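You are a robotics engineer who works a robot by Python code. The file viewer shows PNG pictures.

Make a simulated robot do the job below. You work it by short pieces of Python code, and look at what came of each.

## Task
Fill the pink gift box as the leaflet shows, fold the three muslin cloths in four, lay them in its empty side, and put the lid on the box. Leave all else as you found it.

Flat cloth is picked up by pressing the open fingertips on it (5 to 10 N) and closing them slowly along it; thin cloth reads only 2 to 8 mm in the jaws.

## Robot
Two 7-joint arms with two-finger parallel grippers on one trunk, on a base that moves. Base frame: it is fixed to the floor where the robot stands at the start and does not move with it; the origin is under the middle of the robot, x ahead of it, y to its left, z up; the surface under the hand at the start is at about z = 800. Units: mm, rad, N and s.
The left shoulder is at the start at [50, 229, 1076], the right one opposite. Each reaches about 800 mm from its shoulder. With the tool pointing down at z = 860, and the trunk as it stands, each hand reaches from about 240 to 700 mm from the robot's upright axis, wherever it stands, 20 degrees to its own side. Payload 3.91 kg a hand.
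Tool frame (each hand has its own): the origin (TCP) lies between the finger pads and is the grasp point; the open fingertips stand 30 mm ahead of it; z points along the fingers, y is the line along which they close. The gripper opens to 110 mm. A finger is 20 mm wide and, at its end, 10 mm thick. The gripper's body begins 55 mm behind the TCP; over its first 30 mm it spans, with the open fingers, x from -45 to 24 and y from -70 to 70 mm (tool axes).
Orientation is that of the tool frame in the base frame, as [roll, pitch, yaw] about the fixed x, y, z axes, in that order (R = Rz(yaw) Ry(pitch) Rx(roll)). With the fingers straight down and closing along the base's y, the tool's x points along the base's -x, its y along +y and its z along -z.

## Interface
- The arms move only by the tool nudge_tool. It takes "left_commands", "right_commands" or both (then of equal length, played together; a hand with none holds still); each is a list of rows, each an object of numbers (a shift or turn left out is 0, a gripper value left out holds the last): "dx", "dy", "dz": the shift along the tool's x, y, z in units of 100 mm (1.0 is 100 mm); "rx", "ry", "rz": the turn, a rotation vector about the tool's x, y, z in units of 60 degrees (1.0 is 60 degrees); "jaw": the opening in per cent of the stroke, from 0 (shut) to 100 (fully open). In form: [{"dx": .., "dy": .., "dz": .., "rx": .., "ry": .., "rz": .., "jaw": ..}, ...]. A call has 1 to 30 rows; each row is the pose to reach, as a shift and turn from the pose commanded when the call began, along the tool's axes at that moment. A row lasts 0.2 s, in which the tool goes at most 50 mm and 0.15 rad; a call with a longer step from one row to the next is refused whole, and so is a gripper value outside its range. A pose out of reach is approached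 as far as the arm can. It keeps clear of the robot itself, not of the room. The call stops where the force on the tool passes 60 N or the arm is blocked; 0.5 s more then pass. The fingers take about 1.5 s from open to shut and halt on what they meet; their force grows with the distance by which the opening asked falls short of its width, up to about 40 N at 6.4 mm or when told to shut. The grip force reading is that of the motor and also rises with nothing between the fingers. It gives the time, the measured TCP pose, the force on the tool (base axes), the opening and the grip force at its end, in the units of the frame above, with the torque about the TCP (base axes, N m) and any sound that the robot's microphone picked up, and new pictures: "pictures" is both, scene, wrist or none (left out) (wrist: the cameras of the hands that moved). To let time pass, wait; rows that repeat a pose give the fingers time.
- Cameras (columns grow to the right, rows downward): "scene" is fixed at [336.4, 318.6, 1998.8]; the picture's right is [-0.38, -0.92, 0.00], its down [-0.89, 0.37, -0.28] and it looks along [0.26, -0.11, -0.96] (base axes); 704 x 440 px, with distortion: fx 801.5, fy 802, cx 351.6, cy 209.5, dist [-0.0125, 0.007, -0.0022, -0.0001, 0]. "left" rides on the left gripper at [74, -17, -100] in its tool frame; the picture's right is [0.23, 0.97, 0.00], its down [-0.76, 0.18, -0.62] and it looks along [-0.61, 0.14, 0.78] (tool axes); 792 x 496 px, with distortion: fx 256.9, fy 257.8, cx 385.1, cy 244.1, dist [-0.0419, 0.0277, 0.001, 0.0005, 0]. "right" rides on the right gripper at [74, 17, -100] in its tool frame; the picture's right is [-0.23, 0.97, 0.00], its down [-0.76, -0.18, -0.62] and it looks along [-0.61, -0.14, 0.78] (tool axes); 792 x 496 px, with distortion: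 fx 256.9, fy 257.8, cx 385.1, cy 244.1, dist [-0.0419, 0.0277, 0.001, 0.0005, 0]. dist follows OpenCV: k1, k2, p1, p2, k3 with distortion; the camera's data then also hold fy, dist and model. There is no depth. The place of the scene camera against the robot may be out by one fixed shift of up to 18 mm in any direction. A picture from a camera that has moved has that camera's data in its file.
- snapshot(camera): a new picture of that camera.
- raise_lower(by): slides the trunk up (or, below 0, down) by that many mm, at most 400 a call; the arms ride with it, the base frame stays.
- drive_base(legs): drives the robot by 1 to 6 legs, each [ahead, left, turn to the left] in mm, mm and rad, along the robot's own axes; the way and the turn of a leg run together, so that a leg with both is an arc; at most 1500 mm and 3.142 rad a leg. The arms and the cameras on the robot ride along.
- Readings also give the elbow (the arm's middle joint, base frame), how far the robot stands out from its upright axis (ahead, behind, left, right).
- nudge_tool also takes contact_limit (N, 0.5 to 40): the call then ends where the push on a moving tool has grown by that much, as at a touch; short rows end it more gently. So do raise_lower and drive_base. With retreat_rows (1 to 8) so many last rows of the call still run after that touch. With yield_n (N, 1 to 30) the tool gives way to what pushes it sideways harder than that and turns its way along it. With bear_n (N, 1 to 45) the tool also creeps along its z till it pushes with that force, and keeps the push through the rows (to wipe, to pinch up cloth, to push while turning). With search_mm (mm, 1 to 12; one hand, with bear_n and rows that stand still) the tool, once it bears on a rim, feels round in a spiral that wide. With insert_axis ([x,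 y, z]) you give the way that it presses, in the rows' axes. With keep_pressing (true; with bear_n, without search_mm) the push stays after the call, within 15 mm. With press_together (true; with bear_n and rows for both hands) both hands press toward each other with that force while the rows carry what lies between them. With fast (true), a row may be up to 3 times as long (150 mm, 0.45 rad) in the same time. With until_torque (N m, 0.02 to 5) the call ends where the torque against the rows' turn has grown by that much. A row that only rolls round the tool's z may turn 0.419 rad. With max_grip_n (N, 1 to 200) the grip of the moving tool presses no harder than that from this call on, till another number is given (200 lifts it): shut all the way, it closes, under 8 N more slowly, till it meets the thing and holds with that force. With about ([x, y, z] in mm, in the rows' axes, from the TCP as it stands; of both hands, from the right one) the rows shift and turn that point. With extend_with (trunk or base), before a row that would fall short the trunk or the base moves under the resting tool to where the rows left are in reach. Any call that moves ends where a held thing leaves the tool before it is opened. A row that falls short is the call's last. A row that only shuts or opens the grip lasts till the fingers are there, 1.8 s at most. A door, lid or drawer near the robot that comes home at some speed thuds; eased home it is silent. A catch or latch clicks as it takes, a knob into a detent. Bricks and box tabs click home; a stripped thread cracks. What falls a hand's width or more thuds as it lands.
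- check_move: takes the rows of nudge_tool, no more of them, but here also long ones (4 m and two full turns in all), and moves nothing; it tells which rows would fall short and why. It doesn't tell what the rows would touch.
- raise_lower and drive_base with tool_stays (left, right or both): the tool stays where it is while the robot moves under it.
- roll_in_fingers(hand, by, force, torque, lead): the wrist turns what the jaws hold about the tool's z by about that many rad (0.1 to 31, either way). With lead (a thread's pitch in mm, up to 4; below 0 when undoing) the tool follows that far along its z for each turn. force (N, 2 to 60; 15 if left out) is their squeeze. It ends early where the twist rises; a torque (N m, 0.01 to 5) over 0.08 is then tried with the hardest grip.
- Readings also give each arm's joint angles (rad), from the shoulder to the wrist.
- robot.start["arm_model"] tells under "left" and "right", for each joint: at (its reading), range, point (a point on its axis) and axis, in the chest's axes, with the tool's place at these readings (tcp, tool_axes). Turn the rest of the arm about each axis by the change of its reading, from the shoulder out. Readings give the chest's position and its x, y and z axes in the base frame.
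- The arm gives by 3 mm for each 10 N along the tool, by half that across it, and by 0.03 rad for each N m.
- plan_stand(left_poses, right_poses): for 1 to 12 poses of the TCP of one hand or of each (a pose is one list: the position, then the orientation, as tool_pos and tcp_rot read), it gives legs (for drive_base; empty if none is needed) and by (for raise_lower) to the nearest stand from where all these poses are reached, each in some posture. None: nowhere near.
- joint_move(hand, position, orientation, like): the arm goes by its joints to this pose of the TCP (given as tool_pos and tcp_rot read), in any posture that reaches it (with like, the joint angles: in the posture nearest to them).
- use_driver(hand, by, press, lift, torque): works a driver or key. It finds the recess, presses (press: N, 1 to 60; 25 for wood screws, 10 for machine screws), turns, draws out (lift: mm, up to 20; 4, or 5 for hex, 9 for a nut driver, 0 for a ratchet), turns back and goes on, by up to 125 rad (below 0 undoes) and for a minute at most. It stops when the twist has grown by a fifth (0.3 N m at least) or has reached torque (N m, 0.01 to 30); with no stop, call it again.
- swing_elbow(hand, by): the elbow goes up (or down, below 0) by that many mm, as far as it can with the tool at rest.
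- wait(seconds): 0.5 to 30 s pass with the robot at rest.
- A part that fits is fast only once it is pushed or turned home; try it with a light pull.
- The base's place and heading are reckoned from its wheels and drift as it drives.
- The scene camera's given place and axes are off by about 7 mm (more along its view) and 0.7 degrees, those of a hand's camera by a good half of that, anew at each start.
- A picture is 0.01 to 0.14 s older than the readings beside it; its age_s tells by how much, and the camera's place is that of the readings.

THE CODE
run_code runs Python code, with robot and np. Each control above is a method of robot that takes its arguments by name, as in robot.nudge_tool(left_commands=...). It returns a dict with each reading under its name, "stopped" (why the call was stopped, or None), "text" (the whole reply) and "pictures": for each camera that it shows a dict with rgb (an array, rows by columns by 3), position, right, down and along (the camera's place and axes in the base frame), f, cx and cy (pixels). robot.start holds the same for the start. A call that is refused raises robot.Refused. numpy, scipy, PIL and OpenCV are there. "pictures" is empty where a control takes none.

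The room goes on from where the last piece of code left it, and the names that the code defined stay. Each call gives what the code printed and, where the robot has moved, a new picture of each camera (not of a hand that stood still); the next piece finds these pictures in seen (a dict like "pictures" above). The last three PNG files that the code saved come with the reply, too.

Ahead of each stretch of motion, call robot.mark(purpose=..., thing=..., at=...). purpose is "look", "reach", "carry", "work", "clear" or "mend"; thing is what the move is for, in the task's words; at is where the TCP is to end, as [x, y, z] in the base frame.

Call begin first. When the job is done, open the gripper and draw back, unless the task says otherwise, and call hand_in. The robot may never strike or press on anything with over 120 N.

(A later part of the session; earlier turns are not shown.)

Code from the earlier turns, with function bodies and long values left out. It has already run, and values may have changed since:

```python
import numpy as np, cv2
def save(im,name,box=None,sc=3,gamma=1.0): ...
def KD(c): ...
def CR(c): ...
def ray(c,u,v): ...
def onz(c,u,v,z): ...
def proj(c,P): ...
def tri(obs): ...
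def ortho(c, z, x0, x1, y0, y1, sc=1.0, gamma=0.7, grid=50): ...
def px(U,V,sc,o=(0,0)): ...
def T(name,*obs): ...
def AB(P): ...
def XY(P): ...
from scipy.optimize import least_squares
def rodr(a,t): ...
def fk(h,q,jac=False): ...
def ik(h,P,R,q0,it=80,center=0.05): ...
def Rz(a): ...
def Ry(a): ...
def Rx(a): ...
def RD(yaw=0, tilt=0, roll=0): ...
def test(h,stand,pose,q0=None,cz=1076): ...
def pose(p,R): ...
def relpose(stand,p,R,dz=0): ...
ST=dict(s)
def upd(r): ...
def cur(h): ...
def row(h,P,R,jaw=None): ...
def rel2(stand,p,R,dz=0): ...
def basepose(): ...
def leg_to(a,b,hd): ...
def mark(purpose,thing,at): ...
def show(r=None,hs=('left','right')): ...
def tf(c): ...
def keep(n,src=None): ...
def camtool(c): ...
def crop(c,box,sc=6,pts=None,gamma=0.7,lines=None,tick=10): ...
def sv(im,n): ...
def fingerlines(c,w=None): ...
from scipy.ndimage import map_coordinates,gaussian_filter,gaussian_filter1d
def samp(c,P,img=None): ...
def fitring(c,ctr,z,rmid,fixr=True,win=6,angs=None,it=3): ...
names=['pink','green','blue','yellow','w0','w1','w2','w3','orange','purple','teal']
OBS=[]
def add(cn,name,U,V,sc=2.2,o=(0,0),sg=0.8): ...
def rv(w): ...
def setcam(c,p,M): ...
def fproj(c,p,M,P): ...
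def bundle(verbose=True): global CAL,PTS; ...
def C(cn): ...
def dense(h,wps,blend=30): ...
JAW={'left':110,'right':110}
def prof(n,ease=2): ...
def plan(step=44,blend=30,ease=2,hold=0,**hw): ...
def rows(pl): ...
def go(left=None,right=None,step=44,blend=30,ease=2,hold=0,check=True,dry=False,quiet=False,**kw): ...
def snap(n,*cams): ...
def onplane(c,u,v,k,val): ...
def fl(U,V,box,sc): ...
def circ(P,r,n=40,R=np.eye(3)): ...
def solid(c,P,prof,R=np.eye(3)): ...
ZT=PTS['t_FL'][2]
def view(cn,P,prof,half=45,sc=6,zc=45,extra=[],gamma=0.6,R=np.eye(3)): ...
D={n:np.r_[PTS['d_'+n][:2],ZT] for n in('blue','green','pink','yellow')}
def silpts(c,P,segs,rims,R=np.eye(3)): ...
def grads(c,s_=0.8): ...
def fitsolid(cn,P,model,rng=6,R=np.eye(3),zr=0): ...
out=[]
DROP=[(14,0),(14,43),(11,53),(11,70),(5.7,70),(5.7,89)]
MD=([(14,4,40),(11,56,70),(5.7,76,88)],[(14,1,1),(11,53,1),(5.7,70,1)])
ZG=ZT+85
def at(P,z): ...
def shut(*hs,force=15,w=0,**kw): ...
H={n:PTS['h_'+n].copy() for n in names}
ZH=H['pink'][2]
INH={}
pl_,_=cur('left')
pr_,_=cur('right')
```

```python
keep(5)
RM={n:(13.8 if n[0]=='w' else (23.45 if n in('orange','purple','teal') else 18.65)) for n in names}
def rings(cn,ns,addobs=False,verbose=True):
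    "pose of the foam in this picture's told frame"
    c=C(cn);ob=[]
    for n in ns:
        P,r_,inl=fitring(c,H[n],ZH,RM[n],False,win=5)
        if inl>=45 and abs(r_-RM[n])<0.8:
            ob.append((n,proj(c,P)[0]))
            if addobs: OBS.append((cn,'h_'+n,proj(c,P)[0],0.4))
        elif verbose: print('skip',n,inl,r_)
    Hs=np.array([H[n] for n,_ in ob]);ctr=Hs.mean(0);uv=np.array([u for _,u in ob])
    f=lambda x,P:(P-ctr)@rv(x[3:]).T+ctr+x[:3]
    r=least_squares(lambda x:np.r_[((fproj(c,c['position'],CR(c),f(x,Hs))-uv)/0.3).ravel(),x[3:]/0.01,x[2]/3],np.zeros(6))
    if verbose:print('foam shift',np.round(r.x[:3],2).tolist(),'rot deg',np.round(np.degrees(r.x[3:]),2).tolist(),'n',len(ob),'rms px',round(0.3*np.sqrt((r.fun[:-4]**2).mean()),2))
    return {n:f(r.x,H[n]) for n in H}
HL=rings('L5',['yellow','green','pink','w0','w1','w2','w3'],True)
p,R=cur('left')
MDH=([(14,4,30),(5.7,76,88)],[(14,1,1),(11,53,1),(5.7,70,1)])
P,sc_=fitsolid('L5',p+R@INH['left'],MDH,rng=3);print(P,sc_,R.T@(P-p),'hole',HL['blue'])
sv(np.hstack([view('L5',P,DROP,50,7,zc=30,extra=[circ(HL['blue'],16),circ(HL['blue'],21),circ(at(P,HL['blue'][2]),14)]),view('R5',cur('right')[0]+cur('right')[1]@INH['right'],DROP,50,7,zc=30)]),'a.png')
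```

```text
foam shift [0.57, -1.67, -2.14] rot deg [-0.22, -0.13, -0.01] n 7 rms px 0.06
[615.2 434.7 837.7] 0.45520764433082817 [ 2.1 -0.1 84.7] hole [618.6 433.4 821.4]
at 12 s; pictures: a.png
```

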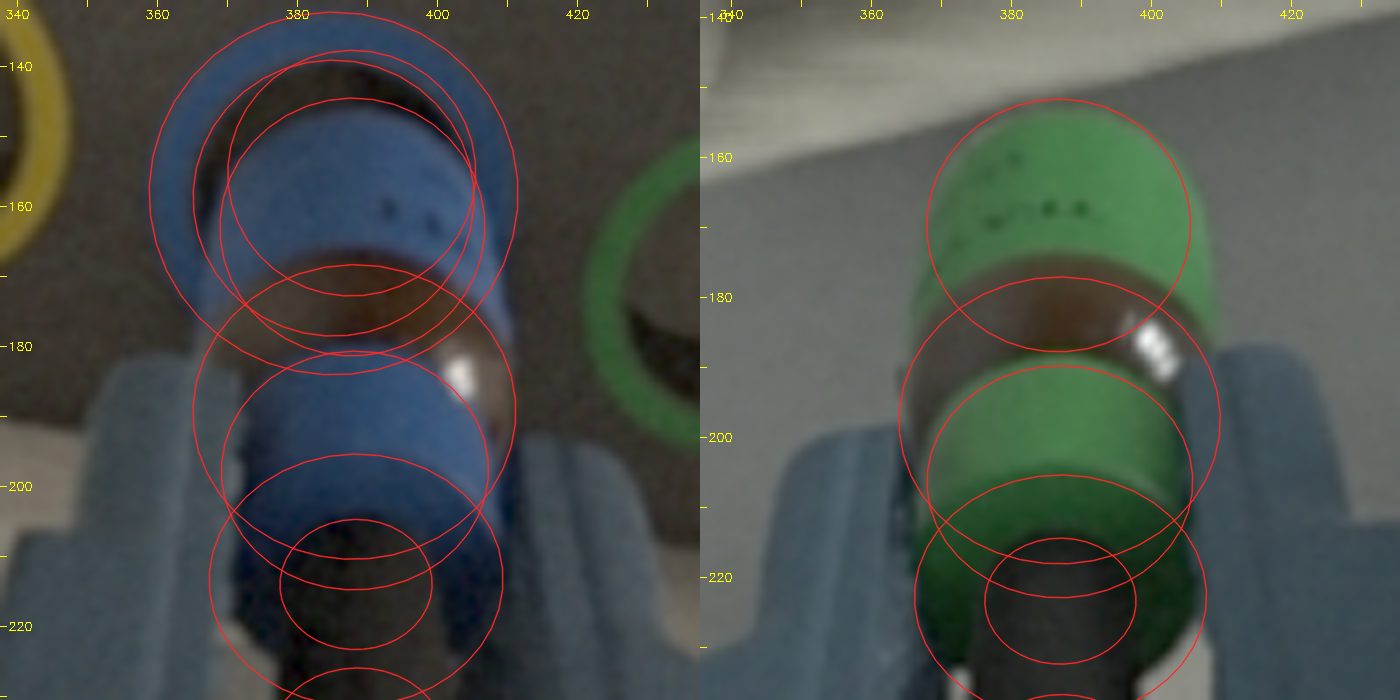

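```python
def insert(h,d,zend,zalign,lim=8):
    p,R=cur(h);q=p+[d[0],d[1],0]
    return go(**{h:[(at(q,zalign),R),(at(q,zend),R)]},step=6,blend=2,ease=1,contact_limit=lim)
mark('carry','blue dropper bottle',at(HL['blue'],885))
r=insert('left',(3.0,-1.3),885,914)
```

```text
stopped: None | t 14.1 {}
left [620.4 434.3 887. ] z [-0.002, -0.002, -1.0] yaw -0.4 F [-0.4  0.5  4.5] w 21.1 g 17.1 q [ 109.   13. -115.   89.  110.  -71.   59.] elb [ 457.5  670.2 1166.9]
NOTE ["left joints allow a turn about the tool's z of: [4.014, -2.269]"]
at 14 s; pictures: scene, left
```

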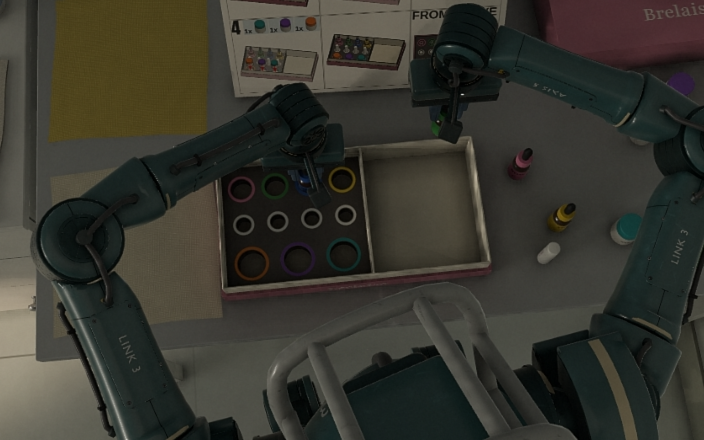

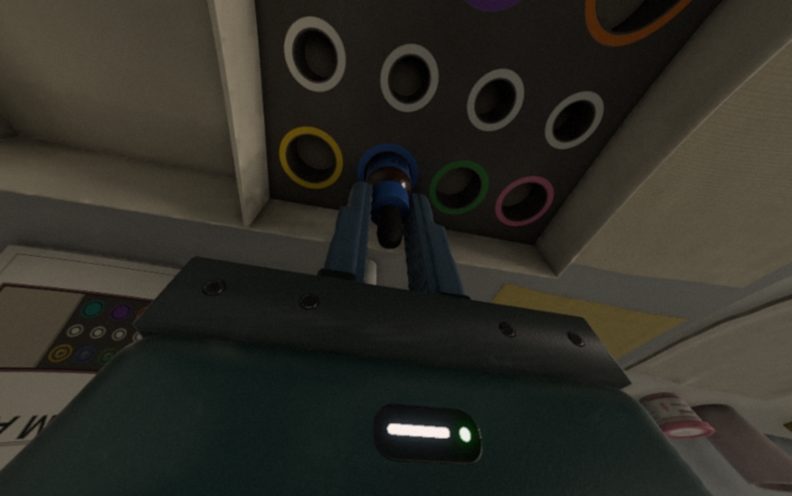

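```python
def opn(h,w):
    r=upd(robot.nudge_tool(**{h+'_commands':[dict(jaw=w/1.1)]}));JAW[h]=w;return r
mark('clear','blue dropper bottle',(620,434,965))
opn('left',34)
p,R=cur('left');pr_,Rr=cur('right')
r=go(left=[(at(p,965),R)],right=[((655,245,1000),RD(0))],step=32,quiet=True)
mark('carry','green dropper bottle',at(H['green'],922))
r=go(left=[((625,470,995),RD(0)),((600,790,1000),RD(0),44)],right=[(at(H['green'],1000),RD(0)),(at(H['green'],922),None)],step=36,blend=14)
keep(6,{k:robot.snapshot(camera=k)['pictures'][k] for k in('right',)})
HR=rings('R6',['yellow','pink','w0','w1','w2','w3','orange','purple'],True)
p,R=cur('right')
P,sc_=fitsolid('R6',p+R@INH['right'],MDH,rng=3);print(P,sc_,R.T@(P-p),'hole',HR['green'])
sv(view('R6',P,DROP,50,7,zc=30,extra=[circ(HR['green'],16),circ(HR['green'],21),circ(at(P,HR['green'][2]),14)]),'a.png')
```

```text
NOTE ["left joints allow a turn about the tool's z of: [4.014, -2.443]", "right joints allow a turn about the tool's z of: [5.061, -1.047]"]
stopped: None | t 19.3 {}
left [ 599.1  790.8 1000.4] z [0.0, -0.002, -1.0] yaw 0.2 F [ 0.9 -0.5  0.2] w 43.2 g 0.1 q [ 121.   56. -115.   81.  107.  -94.   13.] elb [ 303.5  839.6 1167. ]
right [618.1 486.6 922.8] z [0.0, 0.007, -1.0] yaw -0.0 F [-0.1  0.2 -0.4] w 21.3 g 19.5 q [ 95.  -1. -90.  71. -85.  91. -99.] elb [ 552.4  191.6 1104.2]
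NOTE ["left joints allow a turn about the tool's z of: [3.142, -2.793]", "right joints allow a turn about the tool's z of: [4.712, -1.222]"]
skip orange 0 23.45
skip purple 8 22.650000000000052
foam shift [-3.33, -0.51, 0.91] rot deg [-0.29, 0.01, 0.04] n 6 rms px 0.07
[617.4 487.4 838.2] 0.39352464400752957 [ 0.7  0.3 84.6] hole [613.9 485.7 824.1]
at 19 s; pictures: scene, right, left, a.png
```

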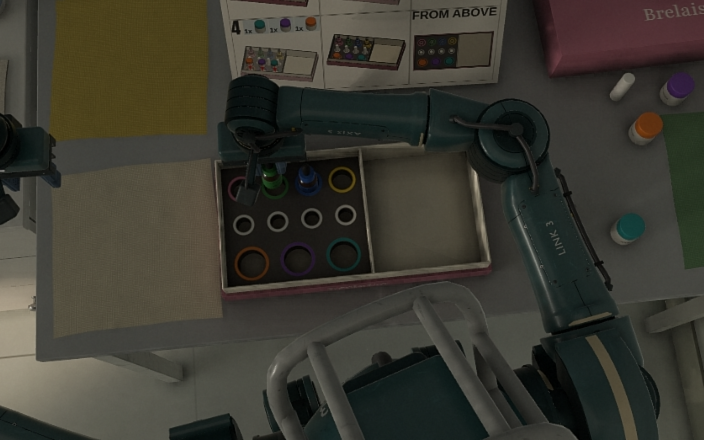

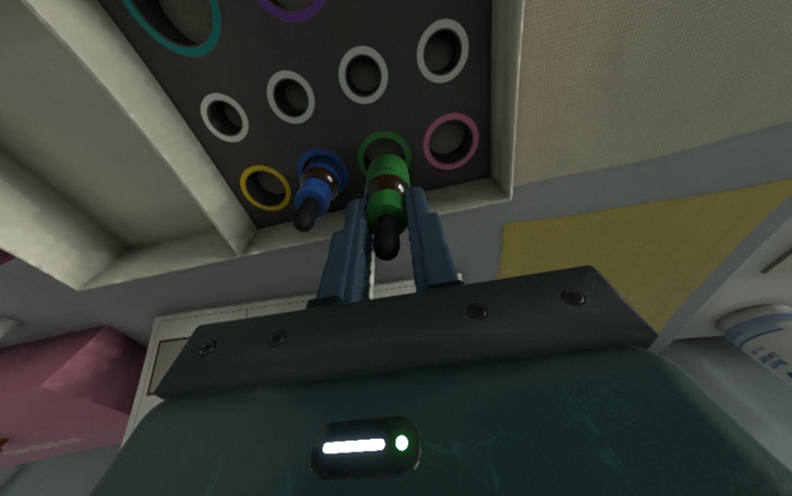

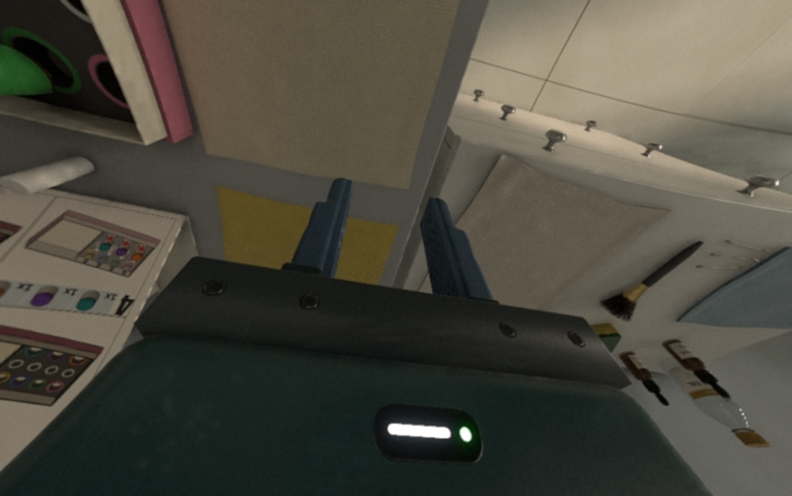

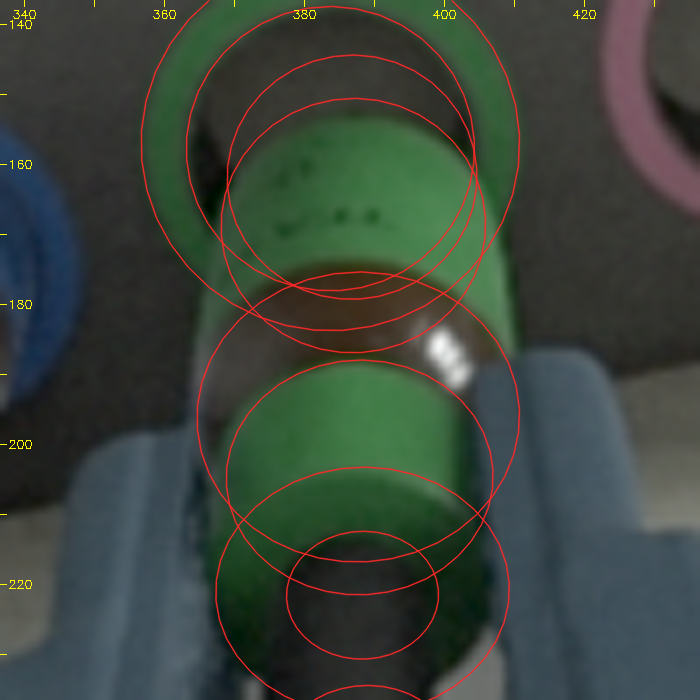

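```python
mark('carry','green dropper bottle',at(HR['green'],886))
r=insert('right',(-3.6,-1.6),886,914)
p,R=cur('right');assert p[2]<891,p
mark('clear','green dropper bottle',at(p,965))
opn('right',34)
mark('reach','pink dropper bottle',at(D['pink'],935))
r=go(right=[(at(p,965),R),(at(D['pink'],965),RD(0),44),(at(D['pink'],935),None)],step=42,blend=16)
snap(7,'right')
P,sc_=fitsolid('R7',D['pink'],MD,rng=4);print(P,sc_);D['pink']=P
P2,sc_=fitsolid('R7',D['yellow'],MD,rng=5);print(P2,sc_)
sv(np.hstack([view('R7',P,DROP,45,6),view('R7',P2,DROP,45,6)]),'a.png')
```

```text
stopped: None | t 21.5 {}
right [614.2 485.1 886.6] z [0.0, 0.007, -1.0] yaw -0.0 F [-0.   0.4 -0.5] w 21.1 g 19.2 q [ 92.  -0. -93.  73. -87.  88. -98.] elb [ 554.1  189.1 1086. ]
NOTE ["right joints allow a turn about the tool's z of: [4.712, -1.222]"]
stopped: None | t 25.2 {}
right [613.1 112.3 934.7] z [-0.005, -0.001, -1.0] yaw -0.0 F [ 0.3  0.1 -0.1] w 43.2 g 0.1 q [  96.   66.  -87.  114.  -85.   96. -122.] elb [ 439.4 -129.4 1091.1]
NOTE ["right joints allow a turn about the tool's z of: [5.061, -0.873]"]
[614.1 112.1 797.9] 0.41790026224149823
[526.2  63.3 797.9] 0.4472404794567633
at 25 s; pictures: scene, right, a.png
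```

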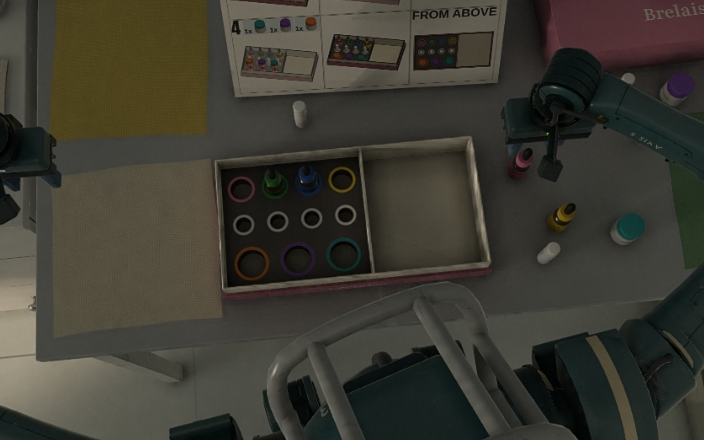

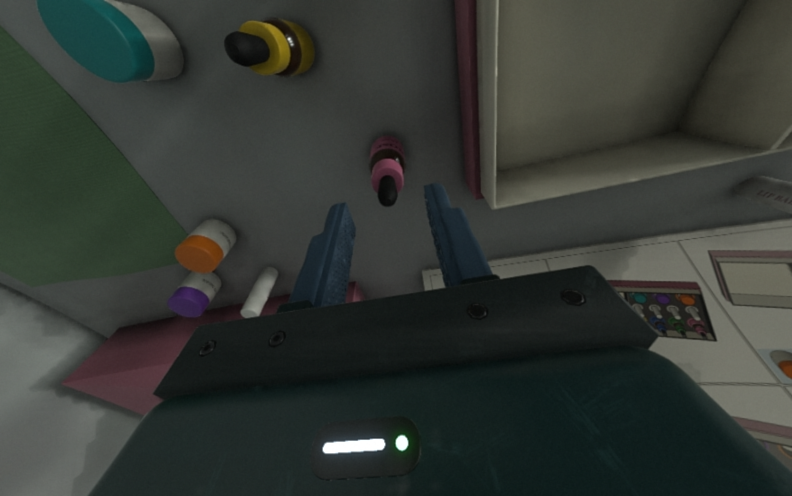

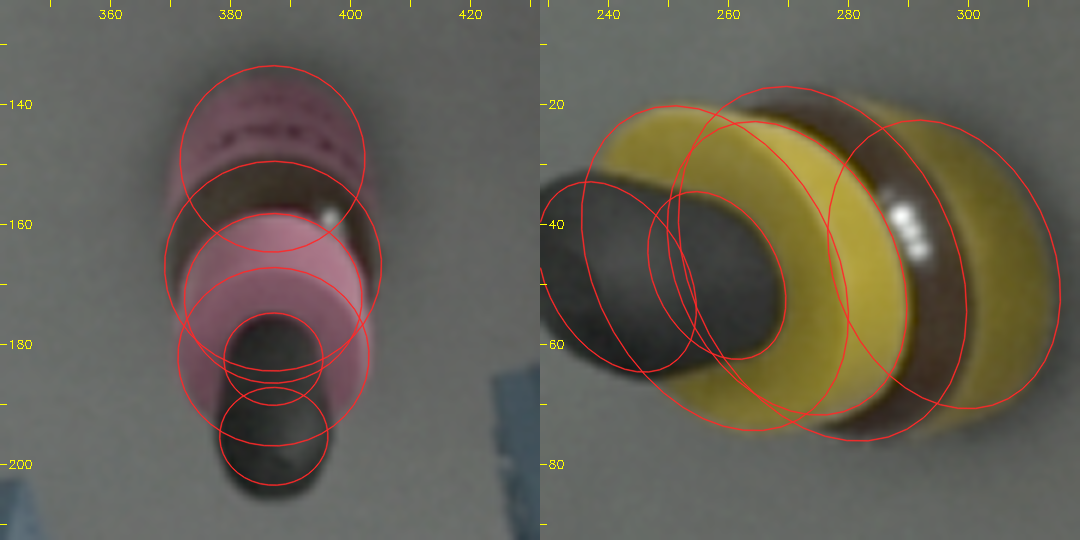

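```python
D['yellow']=P2
def pick(h,P,zg,R,w0,force=20,zmid=None):
    p,_=cur(h);zmid=p[2]-18 if zmid is None else zmid
    go(**{h:[(at(P,zmid),R,None),(at(P,zg),None,w0)]},step=20,blend=10,quiet=True)
    shut(h,force=force)
    return cur(h)
mark('reach','pink dropper bottle',at(D['pink'],ZG))
p,R=pick('right',D['pink'],ZG+1,RD(0),36)
assert 19<ST['right_gripper_width']<23
INH['right']=R.T@(D['pink']-p)
mark('carry','pink dropper bottle',at(HR['pink'],922))
r=go(right=[(at(p,1000),RD(0)),(at(HR['pink'],1000),RD(0)),(at(HR['pink'],922),None)],step=42,blend=25)
def align(cn,h,n,ns,model,prof_,rb,rng=3):
    global HR,HL
    HH=rings(cn,ns,True)
    if h=='right':HR=HH
    else:HL=HH
    p,R=cur(h);P,sc_=fitsolid(cn,p+R@INH[h],model,rng=rng);d=(HH[n]-P)[:2]
    print('thing',P,round(sc_,2),'in hand',R.T@(P-p),'hole',HH[n],'d',d)
    sv(view(cn,P,prof_,50,7,zc=30,extra=[circ(HH[n],RM[n]-2.5),circ(HH[n],RM[n]+2.5)]),'a.png');return d
snap(8,'right');d=align('R8','right','pink',['yellow','w0','w1','w2','w3','teal'],MDH,DROP,14)
```

```text
NOTE ["right joints allow a turn about the tool's z of: [5.061, -0.873]"]
stopped: None | t 27.6 {}
right [613.8 112.3 883.8] z [-0.002, -0.001, -1.0] yaw -0.0 F [0.2 0.2 0.2] w 21.3 g 17.0 q [  90.   66.  -90.  115.  -90.   90. -122.] elb [ 437.9 -130.8 1074.9]
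stopped: None | t 31.4 {}
right [614.6 537.8 923.1] z [0.0, 0.006, -1.0] yaw -0.0 F [-0.   0.1 -0.4] w 21.3 g 17.1 q [  96.  -12.  -92.   57.  -83.   91. -102.] elb [ 532.9  247.6 1107.1]
NOTE ["right joints allow a turn about the tool's z of: [4.887, -1.222]"]
skip teal 42 23.554054384704326
foam shift [-3.58, -0.6, 0.72] rot deg [-0.22, 0.01, 0.03] n 5 rms px 0.06
thing [614.9 538.1 837.2] 0.48 in hand [-0.3 -0.3 85.9] hole [613.  537.3 823.7] d [-1.9 -0.8]
at 31 s; pictures: scene, right, a.png
```

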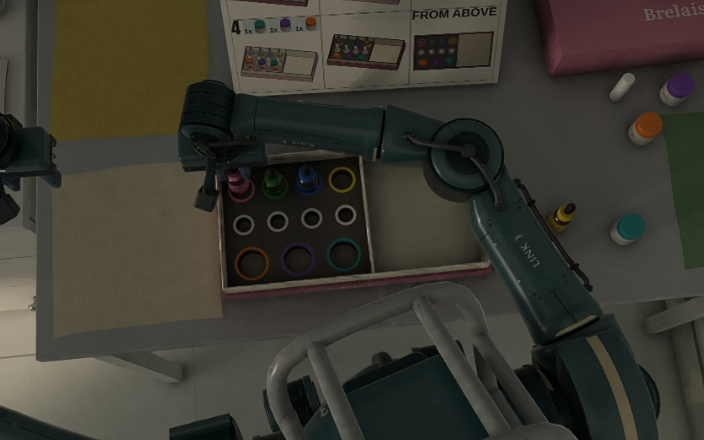

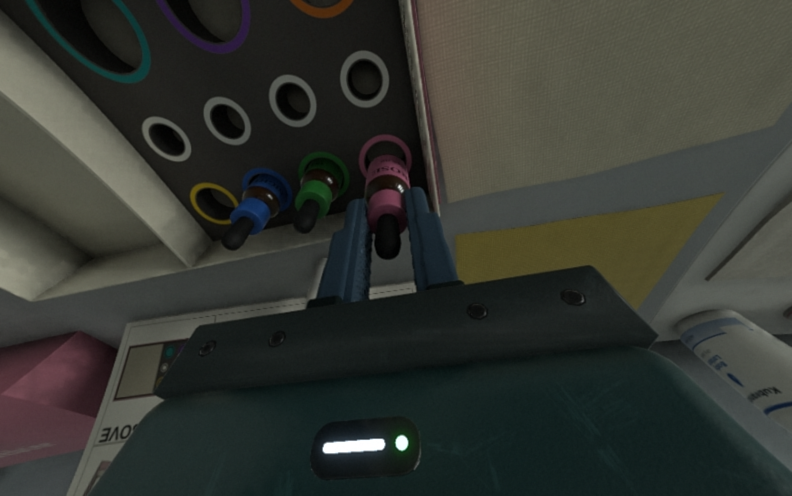

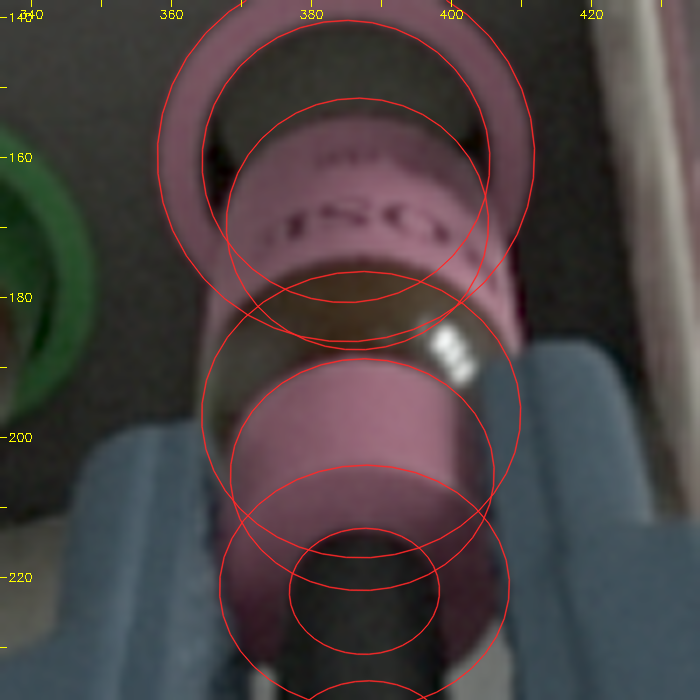

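```python
mark('carry','pink dropper bottle',at(HR['pink'],886))
r=insert('right',(-2.1,-0.8),886.5,915)
p,R=cur('right');assert p[2]<891,p
mark('clear','pink dropper bottle',at(p,965))
opn('right',30)
mark('reach','yellow dropper bottle',at(D['yellow'],ZG))
r=go(right=[(at(p,965),R),(at(D['yellow'],965),RD(0),44),(at(D['yellow'],925),None),(at(D['yellow'],ZG),None,38)],step=42,blend=16,ease=3)
shut('right',force=20)
assert 19<ST['right_gripper_width']<23
p,R=cur('right');INH['right']=R.T@(at(p,ZT)-p)
mark('carry','yellow dropper bottle',at(HR['yellow'],922))
r=go(right=[(at(p,985),RD(0)),(at(HR['yellow'],985),RD(0)),(at(HR['yellow'],922),None)],step=42,blend=22)
snap(9,'right');d=align('R9','right','yellow',['w0','w1','w2','w3'],MDH,DROP,14,rng=4)
```

```text
stopped: None | t 33.4 {}
right [612.7 536.2 888. ] z [0.0, 0.006, -1.0] yaw -0.0 F [-0.2  0.5  3.1] w 21.3 g 16.8 q [  93.  -11.  -94.   58.  -85.   87. -101.] elb [ 534.4  245.8 1089. ]
NOTE ["right joints allow a turn about the tool's z of: [4.712, -1.222]"]
stopped: None | t 38.2 {}
right [525.4  62.8 882.9] z [0.004, 0.002, -1.0] yaw 0.1 F [ 0.4  0.  -0.2] w 37.7 g 0.0 q [  91.   85.  -91.  133.  -91.   89. -123.] elb [ 344.2 -178.3 1075.9]
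NOTE ["right joints allow a turn about the tool's z of: [5.061, -0.873]"]
stopped: None | t 39.3 {}
right [525.3  62.8 882.9] z [0.005, 0.002, -1.0] yaw 0.1 F [-0.1 -0.2 -0.1] w 21.3 g 18.9 q [  91.   85.  -91.  133.  -91.   89. -123.] elb [ 344.2 -178.3 1075.9]
stopped: None | t 42.6 {}
right [616.6 384.  921.1] z [-0.004, -0.0, -1.0] yaw -0.4 F [-0.2 -0.2 -0.7] w 21.1 g 18.7 q [ 96.  18. -92.  92. -84.  90. -97.] elb [ 559.7   89.5 1108. ]
NOTE ["right joints allow a turn about the tool's z of: [4.712, -1.222]"]
skip w0 28 13.885816304470596
foam shift [-3.45, 0.07, 1.15] rot deg [0.09, 0.0, 0.08] n 3 rms px 0.02
thing [617.5 383.9 836.1] 0.56 in hand [-1.2 -0.  85. ] hole [615.4 383.9 824.4] d [-2.  0.]
at 43 s; pictures: scene, right, a.png
```

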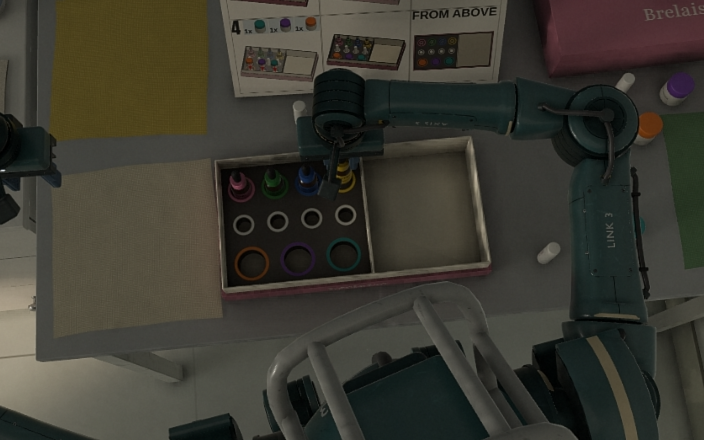

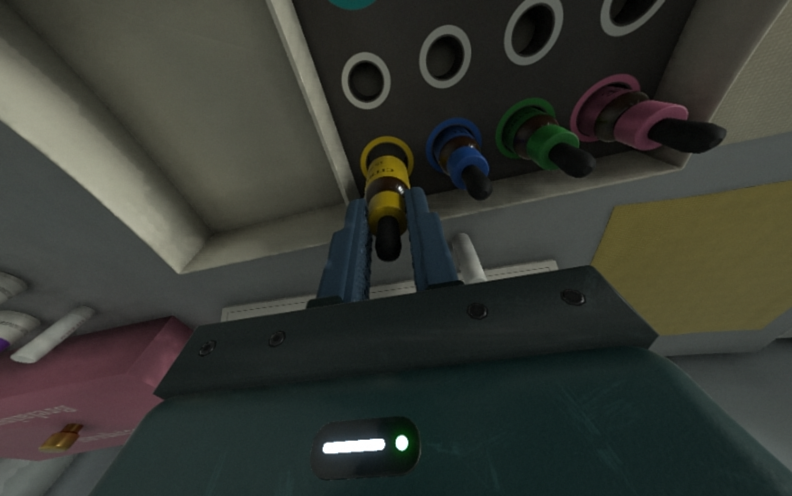

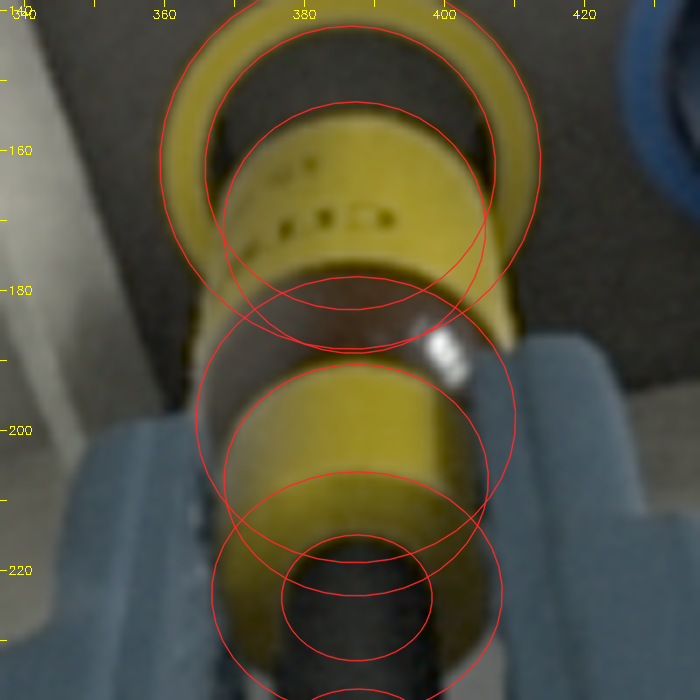

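```python
mark('carry','yellow dropper bottle',at(HR['yellow'],886))
r=insert('right',(-2.1,0),886,914)
S=C('S2')
TU={'A':onz(S,302,122,ZT),'B':onz(S,*px(1358,645,2.5),ZT),'C':onz(S,*px(1540,238,2.5),ZT)}
JA={'teal':onz(S,*px(1585,565,2.5),ZT+45),'orange':onz(S,*px(1623,311,2.5),ZT+45),'purple':onz(S,*px(1703,211,2.5),ZT+45)}
for k in JA:JA[k][2]=ZT
print(TU,JA)
TUBE=[(9.3,0),(9.3,67)];JAR=[(19,0),(19,30),(19,45)]
sv(np.vstack([np.hstack([view('L3',TU['A'],TUBE,45,5,33),view('R3',TU['A'],TUBE,75,3,33),view('R7',TU['C'],TUBE,45,5,33),view('R2',TU['C'],TUBE,45,5,33)]),
np.hstack([view('R7',JA['orange'],JAR,45,5,22),view('R7',JA['teal'],JAR,75,3,22),view('R5',JA['orange'],JAR,45,5,22),view('S2',JA['teal'],JAR,25,9,22)])]),'a.png')
```

```text
stopped: None | t 44.4 {}
right [614.8 383.6 887.6] z [-0.004, -0.0, -1.0] yaw -0.4 F [-0.6 -0.6  3.7] w 21.1 g 19.0 q [ 93.  18. -94.  93. -87.  87. -96.] elb [ 560.8   88.7 1090.9]
NOTE ["right joints allow a turn about the tool's z of: [4.712, -1.222]"]
{'A': array([728.1, 438.1, 797.9]), 'B': array([475.7,  89.6, 797.9]), 'C': array([730.9, -68.3, 797.9])} {'teal': array([502.6, -39.8, 797.9]), 'orange': array([659.6, -92.6, 797.9]), 'purple': array([ 721.2, -155.1,  797.9])}
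at 44 s; pictures: scene, right, a.png
```

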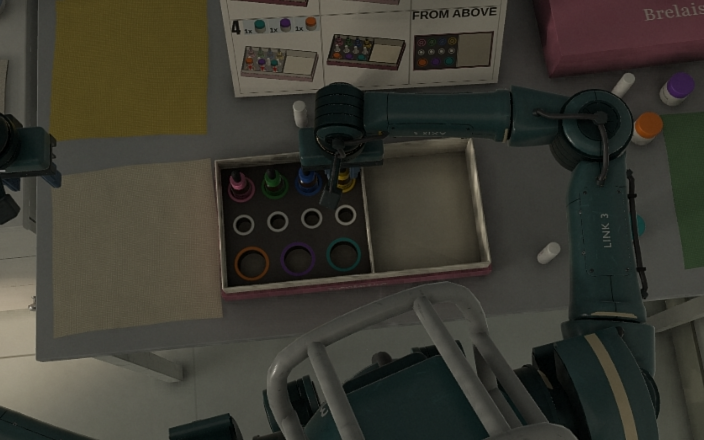

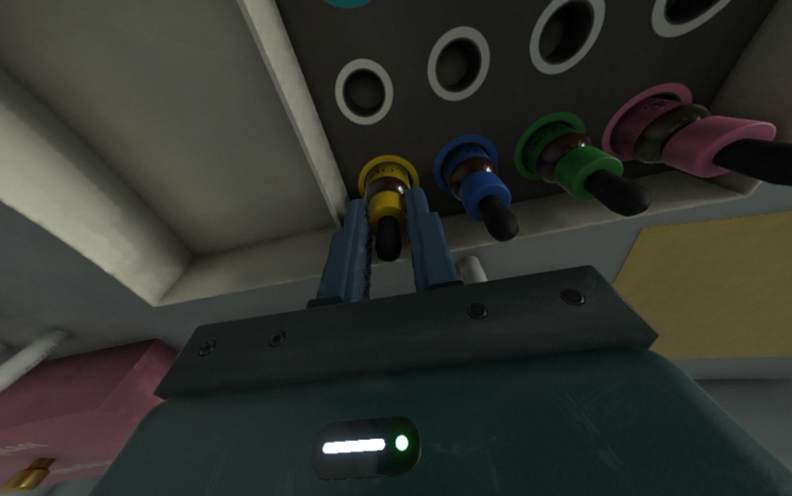

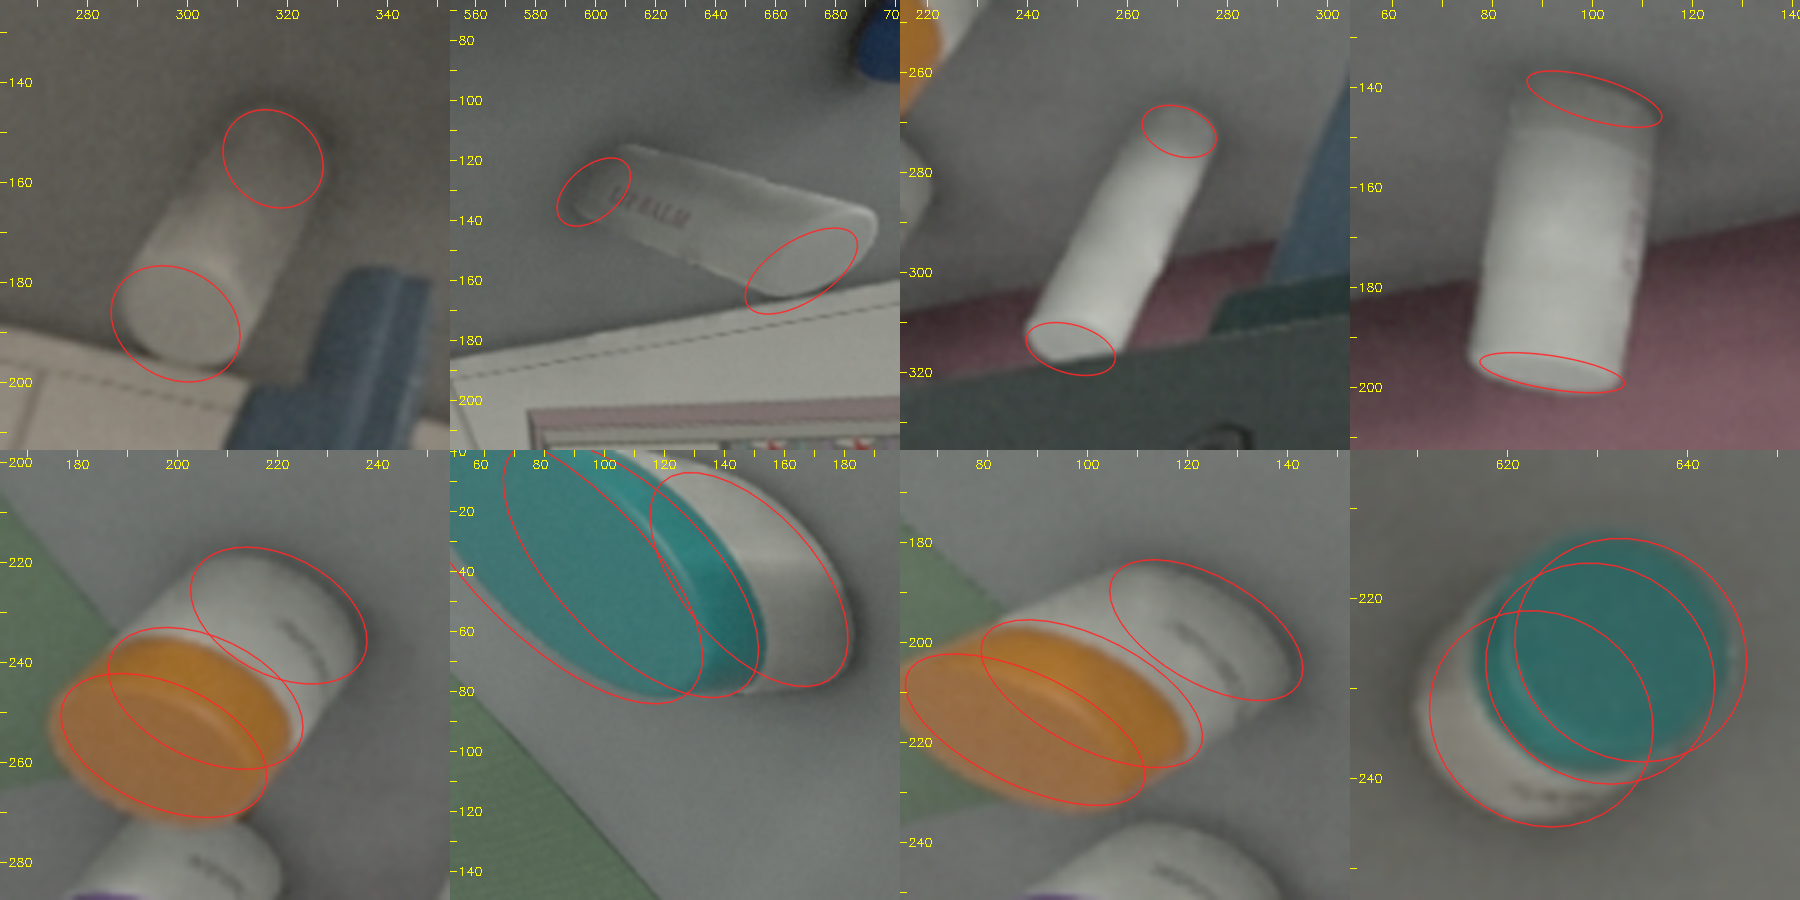

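```python
TUBE=[(9.4,0),(9.4,67)];MT=([(9.4,6,66)],[(9.4,67,-1),(9.4,67,1)])
for k,cn in(('A','L3'),('C','R7')):
    P,sc_=fitsolid(cn,TU[k],MT,rng=4);print(k,P,sc_);TU[k]=P
ZGT=ZT+79
print(robot.check_move(right_commands=[row('right',at(TU['B'],z),RD(0)) for z in(960,915,ZGT)])['text'])
print(robot.check_move(right_commands=[row('right',at(TU['B'],z),RD(-10)) for z in(960,915,ZGT)])['text'])
print(robot.check_move(right_commands=[row('right',at(TU['C'],z),RD(-10)) for z in(960,915,ZGT)])['text'])
```

```text
A [724.4 439.9 797.9] 0.37112145764084675
C [728.  -65.8 797.9] 0.5436214529728699
every row is in reach
every row is in reach
every row is in reach
at 44 s; pictures: scene
```

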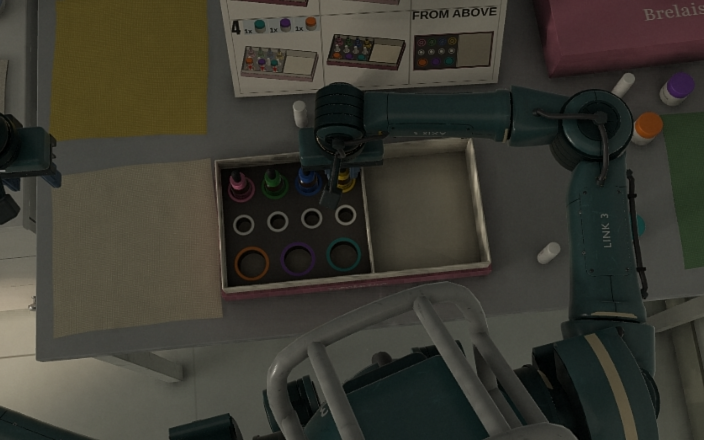

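```python
p,R=cur('right')
mark('clear','yellow dropper bottle',at(p,950))
opn('right',30)
TU['A']=np.array([726,438.5,ZT])
mark('reach','lip balm tubes',at(TU['B'],912))
r=go(right=[(at(p,962),R),(at(TU['B'],955),RD(0),40),(at(TU['B'],912),None)],left=[((690,620,985),RD(0),40),(at(TU['A'],960),None),(at(TU['A'],912),None)],step=40,blend=16)
snap(10,'right','left')
out=[]
for k,cn in(('A','L10'),('B','R10')):
    P,sc_=fitsolid(cn,TU[k],MT,rng=5);print(k,P,sc_);TU[k]=P;out.append(view(cn,P,TUBE,40,8,33))
sv(np.hstack(out),'a.png')
```

```text
stopped: None | t 48.7 {}
left [725.8 438.1 911.2] z [-0.002, -0.001, -1.0] yaw 0.1 F [ 0.3 -0.1  0.2] w 40.0 g 0.1 q [ 103.    1. -111.   53.  113.  -82.   38.] elb [ 480.8  608.4 1137.2]
right [476.7  89.3 911.1] z [0.0, -0.002, -1.0] yaw 0.2 F [ 0.1  0.  -0.4] w 40.0 g 0.1 q [  96.   86.  -89.  144.  -84.   94. -113.] elb [ 343.5 -178.4 1080. ]
NOTE ["left joints allow a turn about the tool's z of: [3.665, -2.443]", "right joints allow a turn about the tool's z of: [4.887, -1.047]"]
A [724.4 438.1 797.9] 0.45490786571594194
B [473.   90.3 797.9] 0.48740063986595017
at 49 s; pictures: scene, right, left, a.png
```

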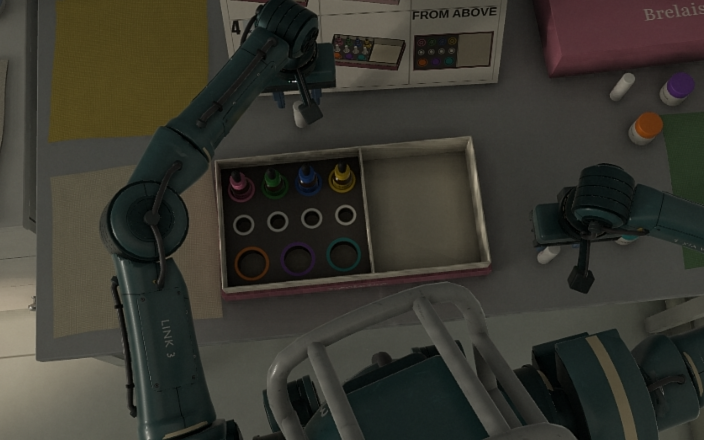

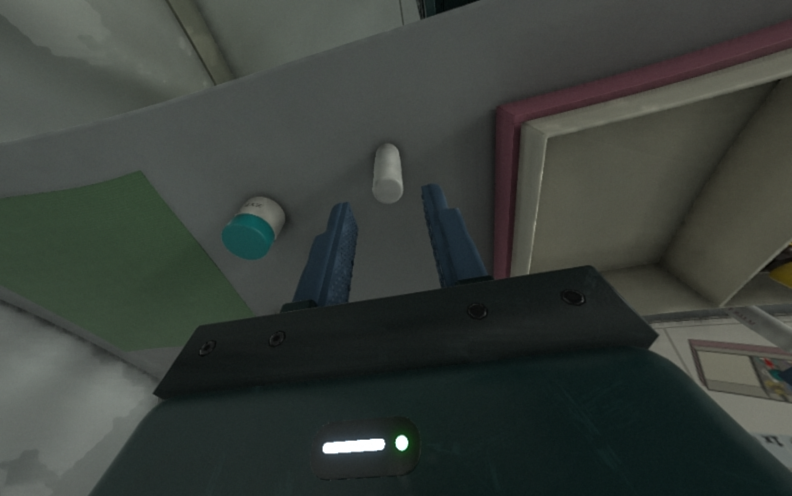

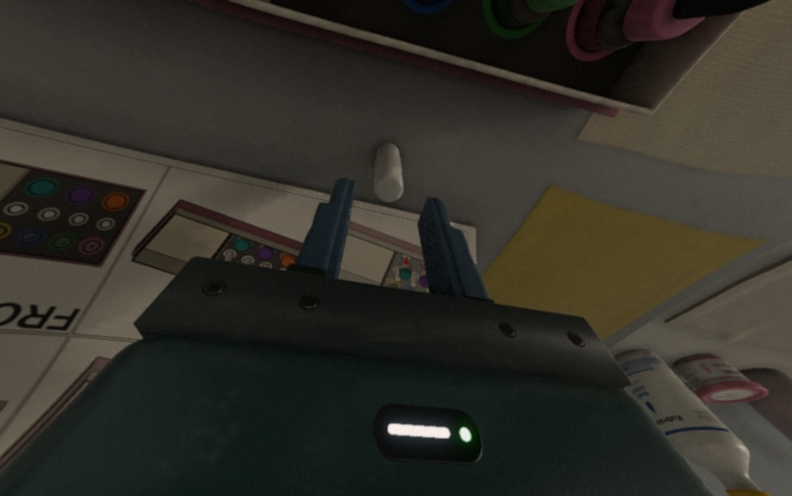

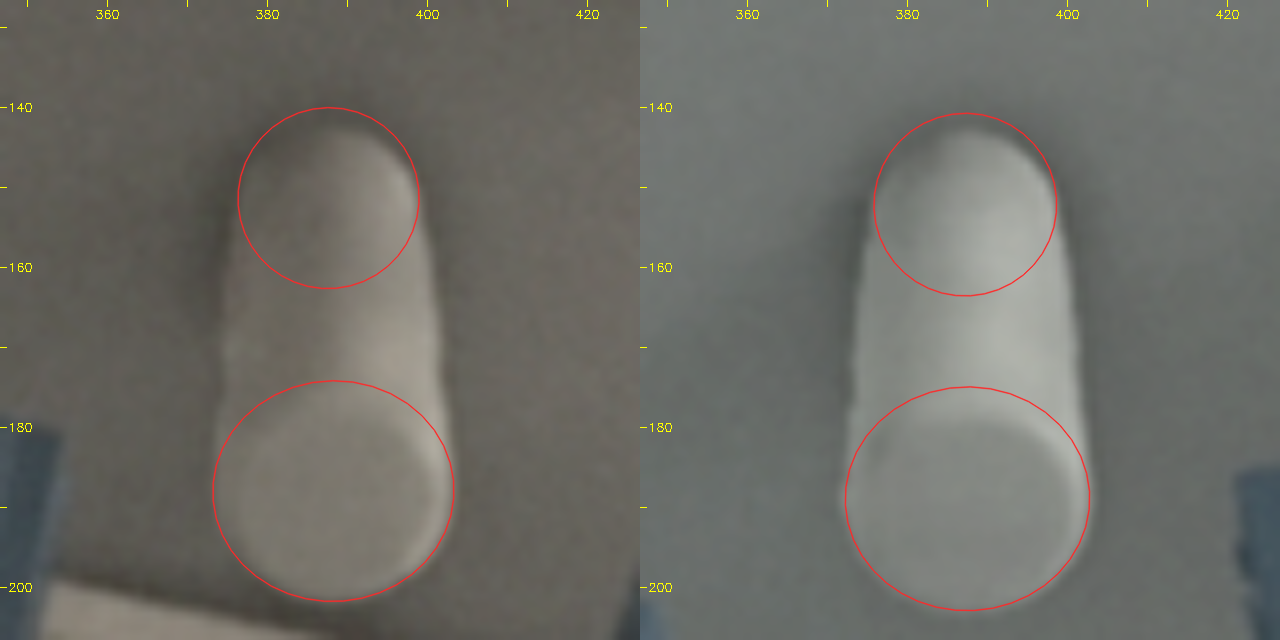

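```python
TU['A'][0]+=1;TU['B'][0]+=1.2
mark('reach','lip balm tubes',at(TU['A'],ZGT))
r=go(left=[(at(TU['A'],897),RD(0)),(at(TU['A'],ZGT-1),None,34)],right=[(at(TU['B'],897),RD(0)),(at(TU['B'],ZGT),None,34)],step=16,blend=8,quiet=True)
r=shut('left','right',force=20)
for h,k in(('left','A'),('right','B')):
    assert 16<ST[h+'_gripper_width']<21
    p,R=cur(h);INH[h]=R.T@(at(TU[k],ZT-(1.5 if h=='left' else 0))-p);print(INH[h])
pl_,_=cur('left');pr_,_=cur('right')
mark('carry','lip balm tube',at(HL['w1'],913))
r=go(left=[(at(pl_,998),RD(0)),(at(HL['w1'],998),None),(at(HL['w1'],913),None)],right=[(at(pr_+[3,0,0],970),RD(0)),((530,170,975),None)],step=36,blend=18)
MTH=([(9.4,6,46)],[(9.4,2,1),(9.4,67,-1)])
snap(11,'left');d=align('L11','left','w1',['w0','w2','w3','orange','purple','teal'],MTH,TUBE,9.4)
```

```text
Traceback (most recent call last):
  File "code31", line 4, in <module>
    r=go(left=[(at(TU['A'],897),RD(0)),(at(TU['A'],ZGT-1),None,34)],right=[(at(TU['B'],897),RD(0)),(at(TU['B'],ZGT),None,34)],step=16,blend=8,quiet=True)
  File "code14", line 35, in go
    if 'every row is in reach' not in t: raise RuntimeError(t)
                                         ^^^^^^^^^^^^^^^^^^^^^
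RuntimeError: right hand would fall short: row 2, 3, 4 (row 2: joint 4 at its end (1 is at the shoulder); short by 12.0 mm and 0.0 rad; the last pose is in reach with the trunk moved by -50.0 mm; with extend_with the robot looks for a place from which the rows are in reach)
at 49 s; pictures: scene
```

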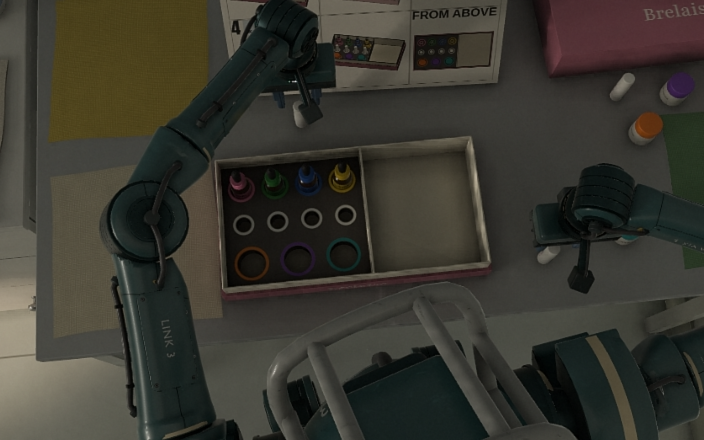

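```python
RB=RD(0,-4)
mark('reach','lip balm tubes',at(TU['A'],ZGT))
r=go(left=[(at(TU['A'],897),RD(0)),(at(TU['A'],ZGT-1),None,34)],right=[(at(TU['B']+[2,0,0],900),RB),(at(TU['B']+[1.5,0,0],ZGT),None,34)],step=16,blend=8,quiet=True)
r=shut('left','right',force=20)
for h,k in(('left','A'),('right','B')):
    assert 16<ST[h+'_gripper_width']<21
    p,R=cur(h);INH[h]=R.T@(at(TU[k],ZT-(1.5 if h=='left' else 0))-p);print(INH[h])
pl_,_=cur('left');pr_,_=cur('right')
mark('carry','lip balm tube',at(HL['w1'],913))
r=go(left=[(at(pl_,998),RD(0)),(at(HL['w1'],998),None),(at(HL['w1'],913),None)],right=[(at(pr_+[3,0,0],970),RB),((540,170,975),None)],step=36,blend=18)
MTH=([(9.4,6,46)],[(9.4,2,1),(9.4,67,-1)])
snap(11,'left');d=align('L11','left','w1',['w0','w2','w3','orange','purple','teal'],MTH,TUBE,9.4)
```

```text
NOTE ["left joints allow a turn about the tool's z of: [3.665, -2.443]", "right joints allow a turn about the tool's z of: [4.887, -0.873]"]
stopped: None | t 51.4 {}
left [725.3 438.6 876. ] z [0.004, 0.004, -1.0] yaw 0.0 F [0.6 0.6 0. ] w 17.7 g 18.9 q [ 100.    1. -114.   54.  112.  -78.   39.] elb [ 483.3  607.9 1122. ]
right [475.1  90.  876.5] z [-0.072, -0.003, -0.997] yaw -0.1 F [0.3 0.3 0.2] w 17.9 g 18.0 q [  90.   84.  -93.  142.  -88.   90. -113.] elb [ 350.9 -176.3 1075. ]
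[ 0.3 -0.9 79.6]
[-4.8  0.6 78.5]
stopped: None | t 54.4 {}
left [561.4 484.2 912.4] z [0.002, 0.002, -1.0] yaw -0.1 F [ 0.7  0.  -0.1] w 17.7 g 19.6 q [ 115.   27. -115.  107.  108.  -72.   64.] elb [ 416.8  733.4 1190. ]
right [539.7 170.  975.4] z [-0.068, 0.004, -0.998] yaw -0.0 F [-0.   0.1 -0.2] w 17.9 g 18.4 q [ 103.   60.  -86.  125.  -72.   99. -104.] elb [ 456.9 -111.5 1115.9]
NOTE ["left joints allow a turn about the tool's z of: [4.189, -2.269]", "right joints allow a turn about the tool's z of: [4.887, -1.222]"]
foam shift [0.98, -1.76, -1.6] rot deg [-0.42, -0.28, -0.21] n 6 rms px 0.09
thing [561.2 484.1 832.8] 0.53 in hand [ 0.4 -0.2 79.6] hole [562.  483.6 821.7] d [ 0.9 -0.5]
at 54 s; pictures: scene, right, left, a.png
```

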